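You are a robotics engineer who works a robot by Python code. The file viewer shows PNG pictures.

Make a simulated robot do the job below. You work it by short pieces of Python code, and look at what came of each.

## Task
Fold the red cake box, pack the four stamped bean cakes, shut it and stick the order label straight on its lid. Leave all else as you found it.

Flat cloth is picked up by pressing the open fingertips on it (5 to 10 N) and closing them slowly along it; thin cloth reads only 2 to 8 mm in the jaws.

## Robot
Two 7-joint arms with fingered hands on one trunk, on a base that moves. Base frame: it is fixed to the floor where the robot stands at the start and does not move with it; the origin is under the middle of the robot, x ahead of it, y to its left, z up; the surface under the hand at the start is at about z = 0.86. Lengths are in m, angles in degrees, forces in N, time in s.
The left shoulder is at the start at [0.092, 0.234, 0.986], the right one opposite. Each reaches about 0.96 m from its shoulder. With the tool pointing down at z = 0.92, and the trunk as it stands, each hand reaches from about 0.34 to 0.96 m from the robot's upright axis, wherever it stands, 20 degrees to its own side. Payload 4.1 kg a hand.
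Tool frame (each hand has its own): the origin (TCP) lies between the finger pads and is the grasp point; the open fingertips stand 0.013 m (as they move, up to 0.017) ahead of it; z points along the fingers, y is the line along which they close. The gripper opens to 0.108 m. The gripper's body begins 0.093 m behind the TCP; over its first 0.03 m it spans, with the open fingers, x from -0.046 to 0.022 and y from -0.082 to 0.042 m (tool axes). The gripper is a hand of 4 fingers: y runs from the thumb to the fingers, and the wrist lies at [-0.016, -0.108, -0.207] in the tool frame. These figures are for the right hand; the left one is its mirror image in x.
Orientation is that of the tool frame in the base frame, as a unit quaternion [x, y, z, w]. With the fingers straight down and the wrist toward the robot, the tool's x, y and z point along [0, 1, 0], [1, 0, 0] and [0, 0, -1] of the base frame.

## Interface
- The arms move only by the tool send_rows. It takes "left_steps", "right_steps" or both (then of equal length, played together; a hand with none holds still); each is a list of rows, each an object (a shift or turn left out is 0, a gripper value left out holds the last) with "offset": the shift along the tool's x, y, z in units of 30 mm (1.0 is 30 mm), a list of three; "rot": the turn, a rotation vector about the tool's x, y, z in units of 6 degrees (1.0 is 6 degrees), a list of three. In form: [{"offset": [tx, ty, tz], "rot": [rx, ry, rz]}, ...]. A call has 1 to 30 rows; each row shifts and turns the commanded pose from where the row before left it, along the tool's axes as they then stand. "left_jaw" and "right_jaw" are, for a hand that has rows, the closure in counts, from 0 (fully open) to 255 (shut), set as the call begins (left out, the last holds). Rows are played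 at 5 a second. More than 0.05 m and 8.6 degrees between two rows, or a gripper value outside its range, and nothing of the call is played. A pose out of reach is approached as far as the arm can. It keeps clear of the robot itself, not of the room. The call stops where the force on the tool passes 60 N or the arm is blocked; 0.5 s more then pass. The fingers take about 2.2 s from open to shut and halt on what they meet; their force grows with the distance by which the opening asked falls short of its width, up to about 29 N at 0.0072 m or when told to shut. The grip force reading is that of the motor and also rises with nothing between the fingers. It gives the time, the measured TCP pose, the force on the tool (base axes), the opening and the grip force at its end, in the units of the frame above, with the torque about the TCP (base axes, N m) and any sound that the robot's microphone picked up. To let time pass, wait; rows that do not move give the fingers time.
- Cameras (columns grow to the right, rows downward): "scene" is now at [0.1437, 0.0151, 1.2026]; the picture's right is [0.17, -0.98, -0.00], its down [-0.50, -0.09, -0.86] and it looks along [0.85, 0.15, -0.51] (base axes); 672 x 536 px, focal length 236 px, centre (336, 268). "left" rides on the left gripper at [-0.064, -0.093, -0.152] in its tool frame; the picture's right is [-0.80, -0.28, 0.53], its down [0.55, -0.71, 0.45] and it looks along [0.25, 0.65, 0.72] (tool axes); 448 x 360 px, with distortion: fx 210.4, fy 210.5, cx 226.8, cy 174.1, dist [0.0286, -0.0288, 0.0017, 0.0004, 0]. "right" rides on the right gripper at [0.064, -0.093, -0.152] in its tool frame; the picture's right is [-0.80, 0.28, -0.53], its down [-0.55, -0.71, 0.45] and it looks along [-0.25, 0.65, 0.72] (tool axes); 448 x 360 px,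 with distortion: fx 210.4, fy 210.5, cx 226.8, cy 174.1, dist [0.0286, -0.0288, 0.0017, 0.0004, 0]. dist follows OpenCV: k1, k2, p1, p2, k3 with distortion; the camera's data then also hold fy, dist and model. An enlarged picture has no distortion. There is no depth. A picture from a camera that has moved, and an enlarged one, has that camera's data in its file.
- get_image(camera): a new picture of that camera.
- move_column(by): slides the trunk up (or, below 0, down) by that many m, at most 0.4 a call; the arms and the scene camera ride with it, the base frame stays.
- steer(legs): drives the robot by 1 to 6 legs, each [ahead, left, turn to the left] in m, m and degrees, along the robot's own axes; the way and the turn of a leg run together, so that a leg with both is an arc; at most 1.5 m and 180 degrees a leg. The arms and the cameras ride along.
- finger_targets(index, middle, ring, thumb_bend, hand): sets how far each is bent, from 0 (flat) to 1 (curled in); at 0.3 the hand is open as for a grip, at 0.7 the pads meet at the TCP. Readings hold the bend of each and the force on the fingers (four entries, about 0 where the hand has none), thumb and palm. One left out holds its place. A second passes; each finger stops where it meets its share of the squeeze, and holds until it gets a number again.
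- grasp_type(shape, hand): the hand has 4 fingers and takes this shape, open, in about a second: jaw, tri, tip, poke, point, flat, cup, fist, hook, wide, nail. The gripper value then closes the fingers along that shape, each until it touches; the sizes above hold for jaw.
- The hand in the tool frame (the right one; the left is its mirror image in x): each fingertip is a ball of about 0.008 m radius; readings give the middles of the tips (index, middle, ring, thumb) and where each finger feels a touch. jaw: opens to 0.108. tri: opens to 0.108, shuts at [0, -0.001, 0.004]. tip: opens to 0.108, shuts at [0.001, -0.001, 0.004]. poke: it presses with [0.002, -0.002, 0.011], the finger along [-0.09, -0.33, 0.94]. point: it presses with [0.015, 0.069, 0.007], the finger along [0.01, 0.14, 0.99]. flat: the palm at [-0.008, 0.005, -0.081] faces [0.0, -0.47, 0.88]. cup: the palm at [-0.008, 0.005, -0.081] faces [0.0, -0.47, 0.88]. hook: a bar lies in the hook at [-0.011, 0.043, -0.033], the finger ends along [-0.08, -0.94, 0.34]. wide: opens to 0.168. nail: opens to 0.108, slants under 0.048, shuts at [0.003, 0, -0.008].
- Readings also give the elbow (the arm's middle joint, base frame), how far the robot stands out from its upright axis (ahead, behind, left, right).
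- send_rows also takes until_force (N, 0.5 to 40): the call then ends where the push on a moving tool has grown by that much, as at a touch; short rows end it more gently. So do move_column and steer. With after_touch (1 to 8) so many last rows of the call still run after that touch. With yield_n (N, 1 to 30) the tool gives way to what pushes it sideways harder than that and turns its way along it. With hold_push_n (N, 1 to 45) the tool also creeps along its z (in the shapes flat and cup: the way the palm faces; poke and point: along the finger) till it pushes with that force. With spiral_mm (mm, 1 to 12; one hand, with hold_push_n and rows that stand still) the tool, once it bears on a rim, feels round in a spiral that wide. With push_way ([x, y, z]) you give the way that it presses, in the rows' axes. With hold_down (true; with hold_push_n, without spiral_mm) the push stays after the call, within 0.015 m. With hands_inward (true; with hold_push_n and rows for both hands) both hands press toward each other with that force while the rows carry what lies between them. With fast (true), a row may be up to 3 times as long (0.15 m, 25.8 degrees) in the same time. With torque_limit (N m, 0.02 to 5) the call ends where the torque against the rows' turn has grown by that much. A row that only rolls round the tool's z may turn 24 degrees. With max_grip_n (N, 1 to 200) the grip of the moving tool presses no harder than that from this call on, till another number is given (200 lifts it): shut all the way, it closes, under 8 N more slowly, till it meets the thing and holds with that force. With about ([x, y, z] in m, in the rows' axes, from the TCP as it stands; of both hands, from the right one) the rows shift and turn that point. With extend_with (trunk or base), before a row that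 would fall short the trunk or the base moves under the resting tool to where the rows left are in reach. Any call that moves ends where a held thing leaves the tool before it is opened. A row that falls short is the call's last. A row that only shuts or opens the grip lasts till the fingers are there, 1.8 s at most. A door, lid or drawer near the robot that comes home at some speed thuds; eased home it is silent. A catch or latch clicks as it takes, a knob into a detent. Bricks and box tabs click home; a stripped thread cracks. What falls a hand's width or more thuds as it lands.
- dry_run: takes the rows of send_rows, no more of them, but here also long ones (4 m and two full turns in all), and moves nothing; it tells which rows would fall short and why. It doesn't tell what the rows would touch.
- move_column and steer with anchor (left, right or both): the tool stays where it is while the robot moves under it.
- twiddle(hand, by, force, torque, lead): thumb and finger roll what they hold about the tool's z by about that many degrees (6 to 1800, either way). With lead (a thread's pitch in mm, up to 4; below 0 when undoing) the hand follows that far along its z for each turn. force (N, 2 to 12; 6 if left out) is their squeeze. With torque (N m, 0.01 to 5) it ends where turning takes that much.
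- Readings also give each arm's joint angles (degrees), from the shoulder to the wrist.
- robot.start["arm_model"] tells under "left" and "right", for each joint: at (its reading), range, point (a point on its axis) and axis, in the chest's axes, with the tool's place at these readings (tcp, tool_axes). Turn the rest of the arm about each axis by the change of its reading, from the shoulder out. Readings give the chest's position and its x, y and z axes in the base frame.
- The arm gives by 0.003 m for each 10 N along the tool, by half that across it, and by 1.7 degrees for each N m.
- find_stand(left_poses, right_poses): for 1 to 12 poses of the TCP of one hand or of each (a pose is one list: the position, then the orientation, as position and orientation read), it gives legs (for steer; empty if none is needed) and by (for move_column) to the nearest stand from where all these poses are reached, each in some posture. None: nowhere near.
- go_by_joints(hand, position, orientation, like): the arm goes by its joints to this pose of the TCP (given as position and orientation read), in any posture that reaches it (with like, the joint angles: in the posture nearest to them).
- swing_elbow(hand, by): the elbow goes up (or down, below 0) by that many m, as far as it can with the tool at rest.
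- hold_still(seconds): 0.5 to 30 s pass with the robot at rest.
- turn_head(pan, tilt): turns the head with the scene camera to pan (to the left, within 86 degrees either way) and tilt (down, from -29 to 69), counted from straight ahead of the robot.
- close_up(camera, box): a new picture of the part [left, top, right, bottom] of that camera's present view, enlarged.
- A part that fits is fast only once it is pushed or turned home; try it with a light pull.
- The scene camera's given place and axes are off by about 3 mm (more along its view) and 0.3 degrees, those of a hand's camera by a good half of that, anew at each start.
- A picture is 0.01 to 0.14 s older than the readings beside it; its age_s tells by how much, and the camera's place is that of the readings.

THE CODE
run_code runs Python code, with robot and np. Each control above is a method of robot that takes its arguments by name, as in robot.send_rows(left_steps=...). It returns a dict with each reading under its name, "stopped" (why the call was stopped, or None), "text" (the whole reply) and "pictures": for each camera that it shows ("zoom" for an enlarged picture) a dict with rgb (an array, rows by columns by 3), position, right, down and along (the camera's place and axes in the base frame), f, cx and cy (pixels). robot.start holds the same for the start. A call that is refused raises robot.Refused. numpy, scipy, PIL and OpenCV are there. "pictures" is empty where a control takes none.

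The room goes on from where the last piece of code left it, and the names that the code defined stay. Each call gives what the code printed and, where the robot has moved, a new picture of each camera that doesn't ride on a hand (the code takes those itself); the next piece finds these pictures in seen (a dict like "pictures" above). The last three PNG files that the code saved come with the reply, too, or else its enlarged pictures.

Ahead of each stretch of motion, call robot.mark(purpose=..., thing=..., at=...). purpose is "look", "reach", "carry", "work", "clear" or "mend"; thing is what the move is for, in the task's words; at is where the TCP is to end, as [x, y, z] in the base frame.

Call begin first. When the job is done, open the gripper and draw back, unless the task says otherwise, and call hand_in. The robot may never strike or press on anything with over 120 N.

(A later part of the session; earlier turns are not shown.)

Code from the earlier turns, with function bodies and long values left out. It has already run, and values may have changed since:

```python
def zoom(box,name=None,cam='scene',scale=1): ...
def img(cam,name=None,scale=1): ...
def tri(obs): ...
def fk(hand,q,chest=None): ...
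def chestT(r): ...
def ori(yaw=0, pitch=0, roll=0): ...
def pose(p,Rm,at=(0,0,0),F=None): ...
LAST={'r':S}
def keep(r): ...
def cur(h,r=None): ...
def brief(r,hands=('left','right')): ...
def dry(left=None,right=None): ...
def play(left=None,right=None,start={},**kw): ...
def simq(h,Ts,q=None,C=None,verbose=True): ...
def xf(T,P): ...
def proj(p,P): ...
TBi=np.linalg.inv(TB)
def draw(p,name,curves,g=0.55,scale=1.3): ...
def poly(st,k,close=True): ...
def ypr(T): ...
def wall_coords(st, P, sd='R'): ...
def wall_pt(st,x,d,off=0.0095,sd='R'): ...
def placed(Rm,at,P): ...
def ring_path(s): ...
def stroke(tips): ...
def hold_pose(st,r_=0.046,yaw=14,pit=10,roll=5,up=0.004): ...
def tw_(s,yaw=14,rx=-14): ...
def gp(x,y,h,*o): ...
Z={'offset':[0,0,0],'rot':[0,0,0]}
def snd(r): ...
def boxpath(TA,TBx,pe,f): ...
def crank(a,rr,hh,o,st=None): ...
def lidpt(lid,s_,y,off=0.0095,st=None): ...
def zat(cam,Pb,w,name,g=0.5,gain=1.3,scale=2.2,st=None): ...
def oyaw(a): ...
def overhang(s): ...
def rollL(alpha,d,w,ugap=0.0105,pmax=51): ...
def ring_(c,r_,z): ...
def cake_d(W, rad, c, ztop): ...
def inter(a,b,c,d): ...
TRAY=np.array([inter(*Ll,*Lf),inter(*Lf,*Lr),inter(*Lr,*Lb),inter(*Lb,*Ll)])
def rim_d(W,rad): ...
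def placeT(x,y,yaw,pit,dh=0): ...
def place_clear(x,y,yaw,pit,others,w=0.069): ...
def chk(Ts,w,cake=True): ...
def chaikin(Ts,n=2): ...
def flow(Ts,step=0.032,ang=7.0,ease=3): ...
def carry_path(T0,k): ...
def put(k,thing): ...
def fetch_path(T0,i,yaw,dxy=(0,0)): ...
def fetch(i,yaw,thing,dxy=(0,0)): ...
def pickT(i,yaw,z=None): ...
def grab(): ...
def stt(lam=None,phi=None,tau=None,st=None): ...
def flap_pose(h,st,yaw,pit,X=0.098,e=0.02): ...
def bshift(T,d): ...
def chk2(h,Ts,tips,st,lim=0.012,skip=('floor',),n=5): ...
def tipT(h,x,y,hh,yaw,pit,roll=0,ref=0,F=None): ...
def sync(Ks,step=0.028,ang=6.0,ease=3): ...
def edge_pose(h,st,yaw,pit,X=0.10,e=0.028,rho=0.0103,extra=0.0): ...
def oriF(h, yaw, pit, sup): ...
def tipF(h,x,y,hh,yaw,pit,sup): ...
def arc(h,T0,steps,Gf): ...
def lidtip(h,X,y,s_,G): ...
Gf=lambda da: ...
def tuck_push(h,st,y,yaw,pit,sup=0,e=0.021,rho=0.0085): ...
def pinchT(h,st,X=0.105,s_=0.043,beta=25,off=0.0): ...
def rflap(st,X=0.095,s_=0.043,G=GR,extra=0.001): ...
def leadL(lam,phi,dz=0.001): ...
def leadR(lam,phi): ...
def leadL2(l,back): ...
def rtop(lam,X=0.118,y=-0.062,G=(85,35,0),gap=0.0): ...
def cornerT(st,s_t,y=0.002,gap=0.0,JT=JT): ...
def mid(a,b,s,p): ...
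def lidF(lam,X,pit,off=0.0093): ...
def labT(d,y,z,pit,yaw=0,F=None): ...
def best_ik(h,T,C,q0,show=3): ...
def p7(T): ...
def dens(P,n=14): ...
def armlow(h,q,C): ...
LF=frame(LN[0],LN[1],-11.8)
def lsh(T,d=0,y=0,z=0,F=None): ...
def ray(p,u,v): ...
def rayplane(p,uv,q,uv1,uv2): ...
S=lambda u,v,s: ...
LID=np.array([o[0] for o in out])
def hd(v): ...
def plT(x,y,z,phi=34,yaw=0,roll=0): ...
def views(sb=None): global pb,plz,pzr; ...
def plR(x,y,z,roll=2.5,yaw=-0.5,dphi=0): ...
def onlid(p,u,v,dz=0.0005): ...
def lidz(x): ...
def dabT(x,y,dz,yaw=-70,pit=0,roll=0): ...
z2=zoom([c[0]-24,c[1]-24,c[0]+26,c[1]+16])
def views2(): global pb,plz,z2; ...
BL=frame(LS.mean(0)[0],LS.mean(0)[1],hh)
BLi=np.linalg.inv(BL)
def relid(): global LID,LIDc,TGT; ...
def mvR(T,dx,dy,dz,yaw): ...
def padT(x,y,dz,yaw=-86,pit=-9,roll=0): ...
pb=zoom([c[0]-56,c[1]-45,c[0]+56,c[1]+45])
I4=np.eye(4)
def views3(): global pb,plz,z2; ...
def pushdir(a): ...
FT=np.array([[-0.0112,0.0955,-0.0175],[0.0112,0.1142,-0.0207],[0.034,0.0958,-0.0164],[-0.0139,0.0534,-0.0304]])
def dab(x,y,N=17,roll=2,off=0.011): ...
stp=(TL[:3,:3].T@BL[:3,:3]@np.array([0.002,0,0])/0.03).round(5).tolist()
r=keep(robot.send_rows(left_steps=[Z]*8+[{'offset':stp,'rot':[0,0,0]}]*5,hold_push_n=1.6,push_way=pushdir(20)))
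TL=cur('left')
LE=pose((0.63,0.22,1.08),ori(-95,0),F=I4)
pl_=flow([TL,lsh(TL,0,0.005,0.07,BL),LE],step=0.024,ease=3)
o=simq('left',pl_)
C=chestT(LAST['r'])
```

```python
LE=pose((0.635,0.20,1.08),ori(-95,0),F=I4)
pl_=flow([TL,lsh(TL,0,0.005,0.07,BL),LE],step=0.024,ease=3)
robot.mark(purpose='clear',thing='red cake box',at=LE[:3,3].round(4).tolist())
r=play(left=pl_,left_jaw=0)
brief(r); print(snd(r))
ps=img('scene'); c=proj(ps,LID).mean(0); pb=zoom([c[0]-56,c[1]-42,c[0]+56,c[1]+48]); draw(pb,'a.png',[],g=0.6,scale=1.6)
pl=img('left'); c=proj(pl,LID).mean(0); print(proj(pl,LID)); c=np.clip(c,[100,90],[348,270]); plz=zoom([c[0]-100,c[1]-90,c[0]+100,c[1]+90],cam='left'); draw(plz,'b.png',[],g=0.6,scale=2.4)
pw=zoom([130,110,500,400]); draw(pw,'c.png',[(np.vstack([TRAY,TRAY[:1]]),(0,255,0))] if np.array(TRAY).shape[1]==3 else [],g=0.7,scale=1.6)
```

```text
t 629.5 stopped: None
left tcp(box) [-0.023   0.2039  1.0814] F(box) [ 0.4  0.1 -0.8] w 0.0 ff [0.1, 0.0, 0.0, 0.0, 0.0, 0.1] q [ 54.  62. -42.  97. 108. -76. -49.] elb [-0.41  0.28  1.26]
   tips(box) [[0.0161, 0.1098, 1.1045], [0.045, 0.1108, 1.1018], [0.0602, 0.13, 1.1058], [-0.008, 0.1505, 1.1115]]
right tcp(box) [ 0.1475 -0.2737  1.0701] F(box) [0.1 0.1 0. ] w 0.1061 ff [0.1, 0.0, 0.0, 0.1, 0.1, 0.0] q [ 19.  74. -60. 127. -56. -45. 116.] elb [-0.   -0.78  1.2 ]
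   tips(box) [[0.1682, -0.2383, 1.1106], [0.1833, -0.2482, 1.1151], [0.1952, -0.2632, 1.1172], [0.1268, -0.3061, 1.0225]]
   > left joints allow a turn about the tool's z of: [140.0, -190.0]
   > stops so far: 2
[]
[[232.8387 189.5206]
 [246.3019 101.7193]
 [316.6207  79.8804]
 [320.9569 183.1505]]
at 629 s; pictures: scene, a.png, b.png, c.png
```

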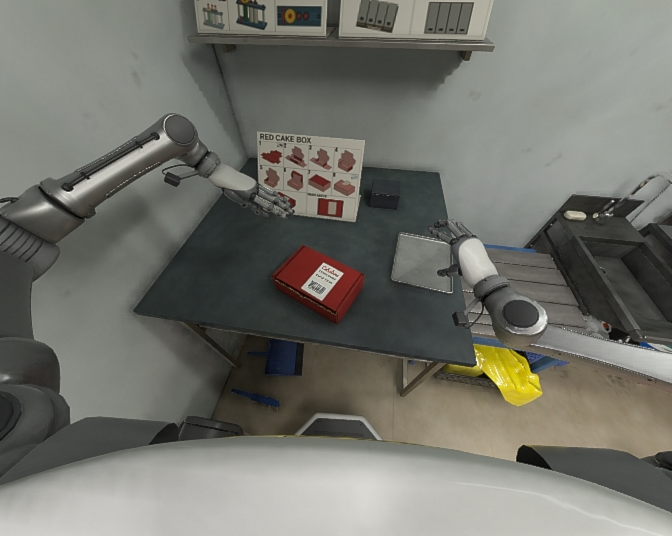

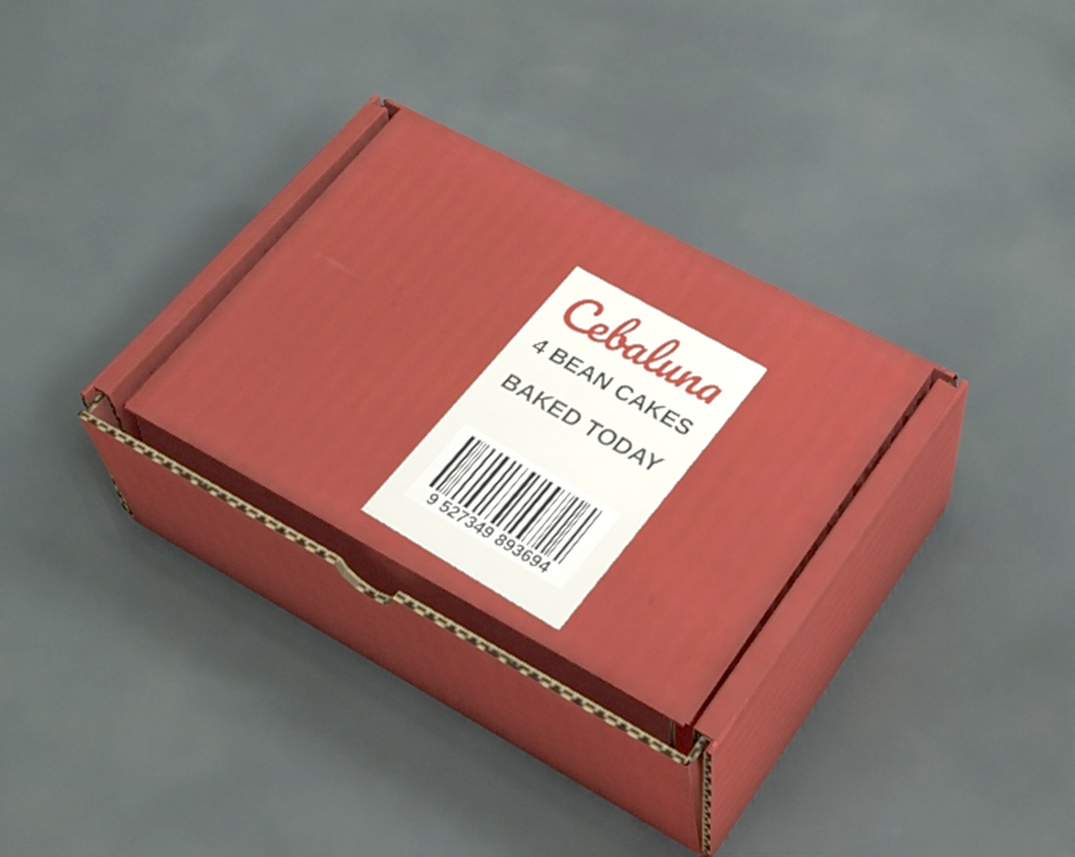

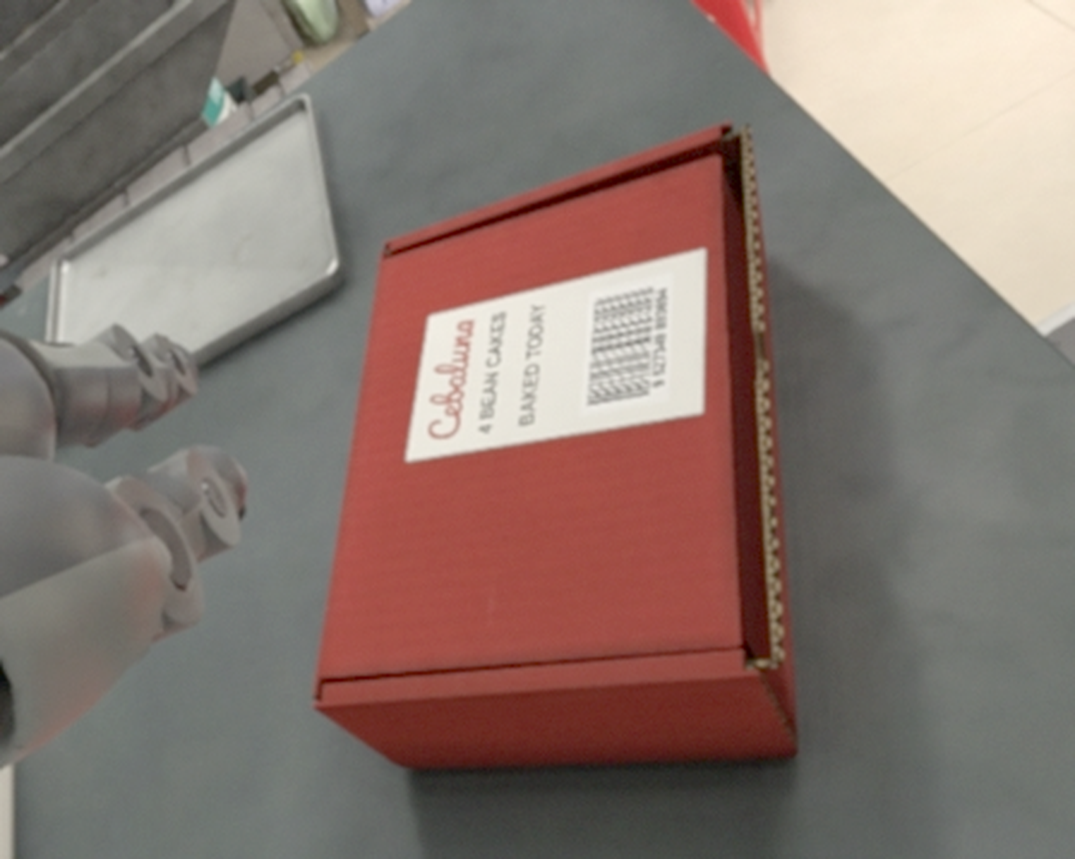

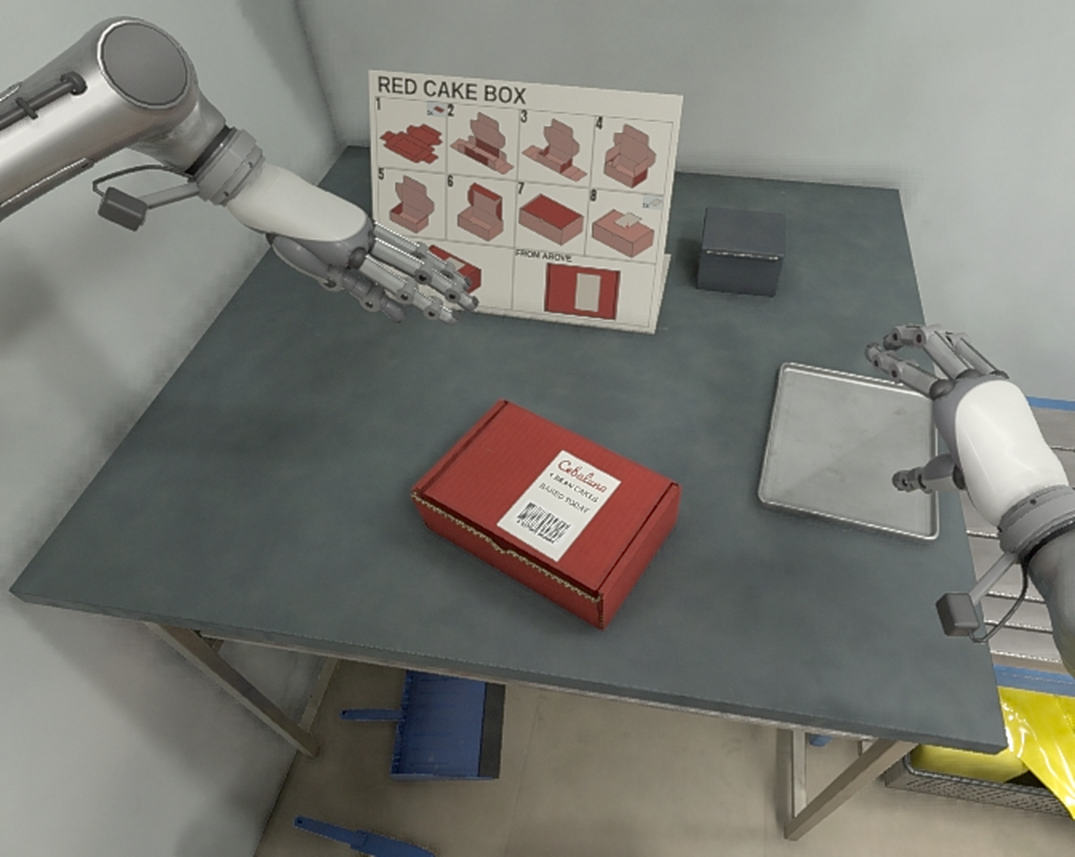

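```python
import cv2
sc=[(401,108),(935,372),(688,726),(125,407)]; lc=[(324,676),(386,258),(720,153),(741,646)]
ls=[(576,267),(767,369),(559,629),(362,510)]; ll=[(405,462),(428,315),(706,248),(705,413)]
Wl=np.float32([[0.074,0.108],[0.074,-0.108],[-0.074,-0.108],[-0.074,0.108]])
for A,Lb in((sc,ls),(lc,ll)):
    H=cv2.getPerspectiveTransform(np.float32(A),Wl); q=cv2.perspectiveTransform(np.float32(Lb)[None],H)[0]
    print(q.round(4).tolist(),q.mean(0).round(4),np.round([hd(q[0]-q[1])-90,hd(q[3]-q[2])-90,hd(q[0]-q[3]),hd(q[1]-q[2])],1))
for A,Lb in((sc,lc),(ls,ll)):
    print([xf(BLi,tri([(pb,*S(*a,1.6)),(plz,*S(*b,2.4))])[0][None])[0].round(4).tolist() for a,b in zip(A,Lb)])
print('wall tops',[xf(BLi,tri([(pb,*S(*a,1.6)),(plz,*S(*b,2.4))])[0][None])[0].round(4).tolist() for a,b in (((80,413),(778,665)),((688,763),(748,126)))])
ps=img('scene'); bar=xf(LF,np.array([[0.028,0.049,0.933],[0.028,-0.049,0.933]])); c=proj(ps,bar).mean(0); pd_=zoom([c[0]-35,c[1]-28,c[0]+35,c[1]+28]); draw(pd_,'a.png',[(bar,(0,255,0))],g=0.6,scale=1.2)
print(np.array(TRAY))
```

```text
[[0.04839999973773956, 0.015699999406933784], [0.04650000110268593, -0.06080000102519989], [-0.06729999929666519, -0.05719999969005585], [-0.06499999761581421, 0.019200000911951065]] [-0.0094 -0.0208] [-1.4 -1.8 -1.8 -1.8]
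[[0.0502999983727932, 0.013799999840557575], [0.0478999987244606, -0.06419999897480011], [-0.06769999861717224, -0.05939999967813492], [-0.06560000032186508, 0.01759999990463257]] [-0.0088 -0.023 ] [-1.8 -1.5 -1.9 -2.3]
[[0.073, 0.108, 0.9357], [0.0734, -0.1082, 0.9349], [-0.0751, -0.1077, 0.9309], [-0.075, 0.1081, 0.9297]]
[[0.048, 0.015, 0.9351], [0.0453, -0.0618, 0.936], [-0.0689, -0.058, 0.9319], [-0.0666, 0.0183, 0.9312]]
wall tops [[-0.0857, 0.1168, 0.9327], [-0.0861, -0.1147, 0.9333]]
[[ 0.547  -0.2037]
 [ 0.4811 -0.3896]
 [ 0.704  -0.4708]
 [ 0.7699 -0.2831]]
at 629 s; pictures: a.png
```

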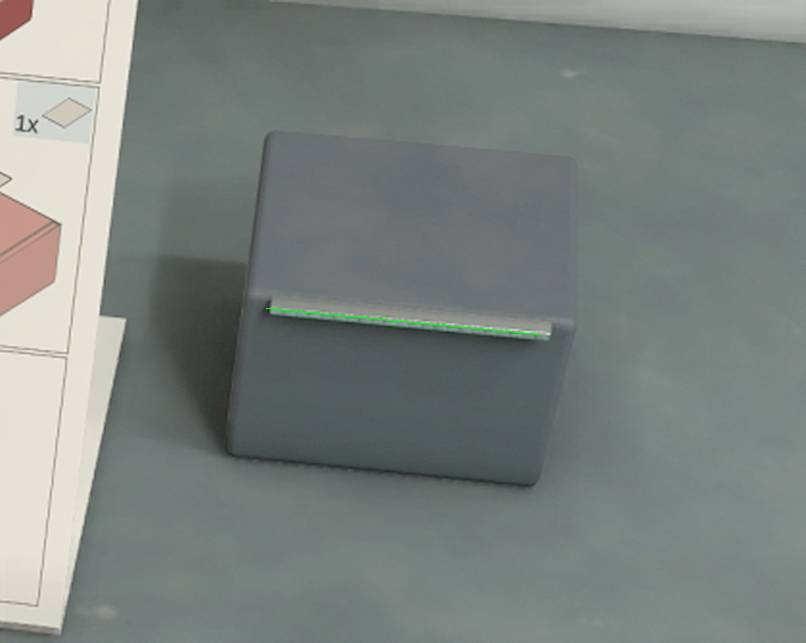

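Request:
hand_in()

```text
Handed in.
```

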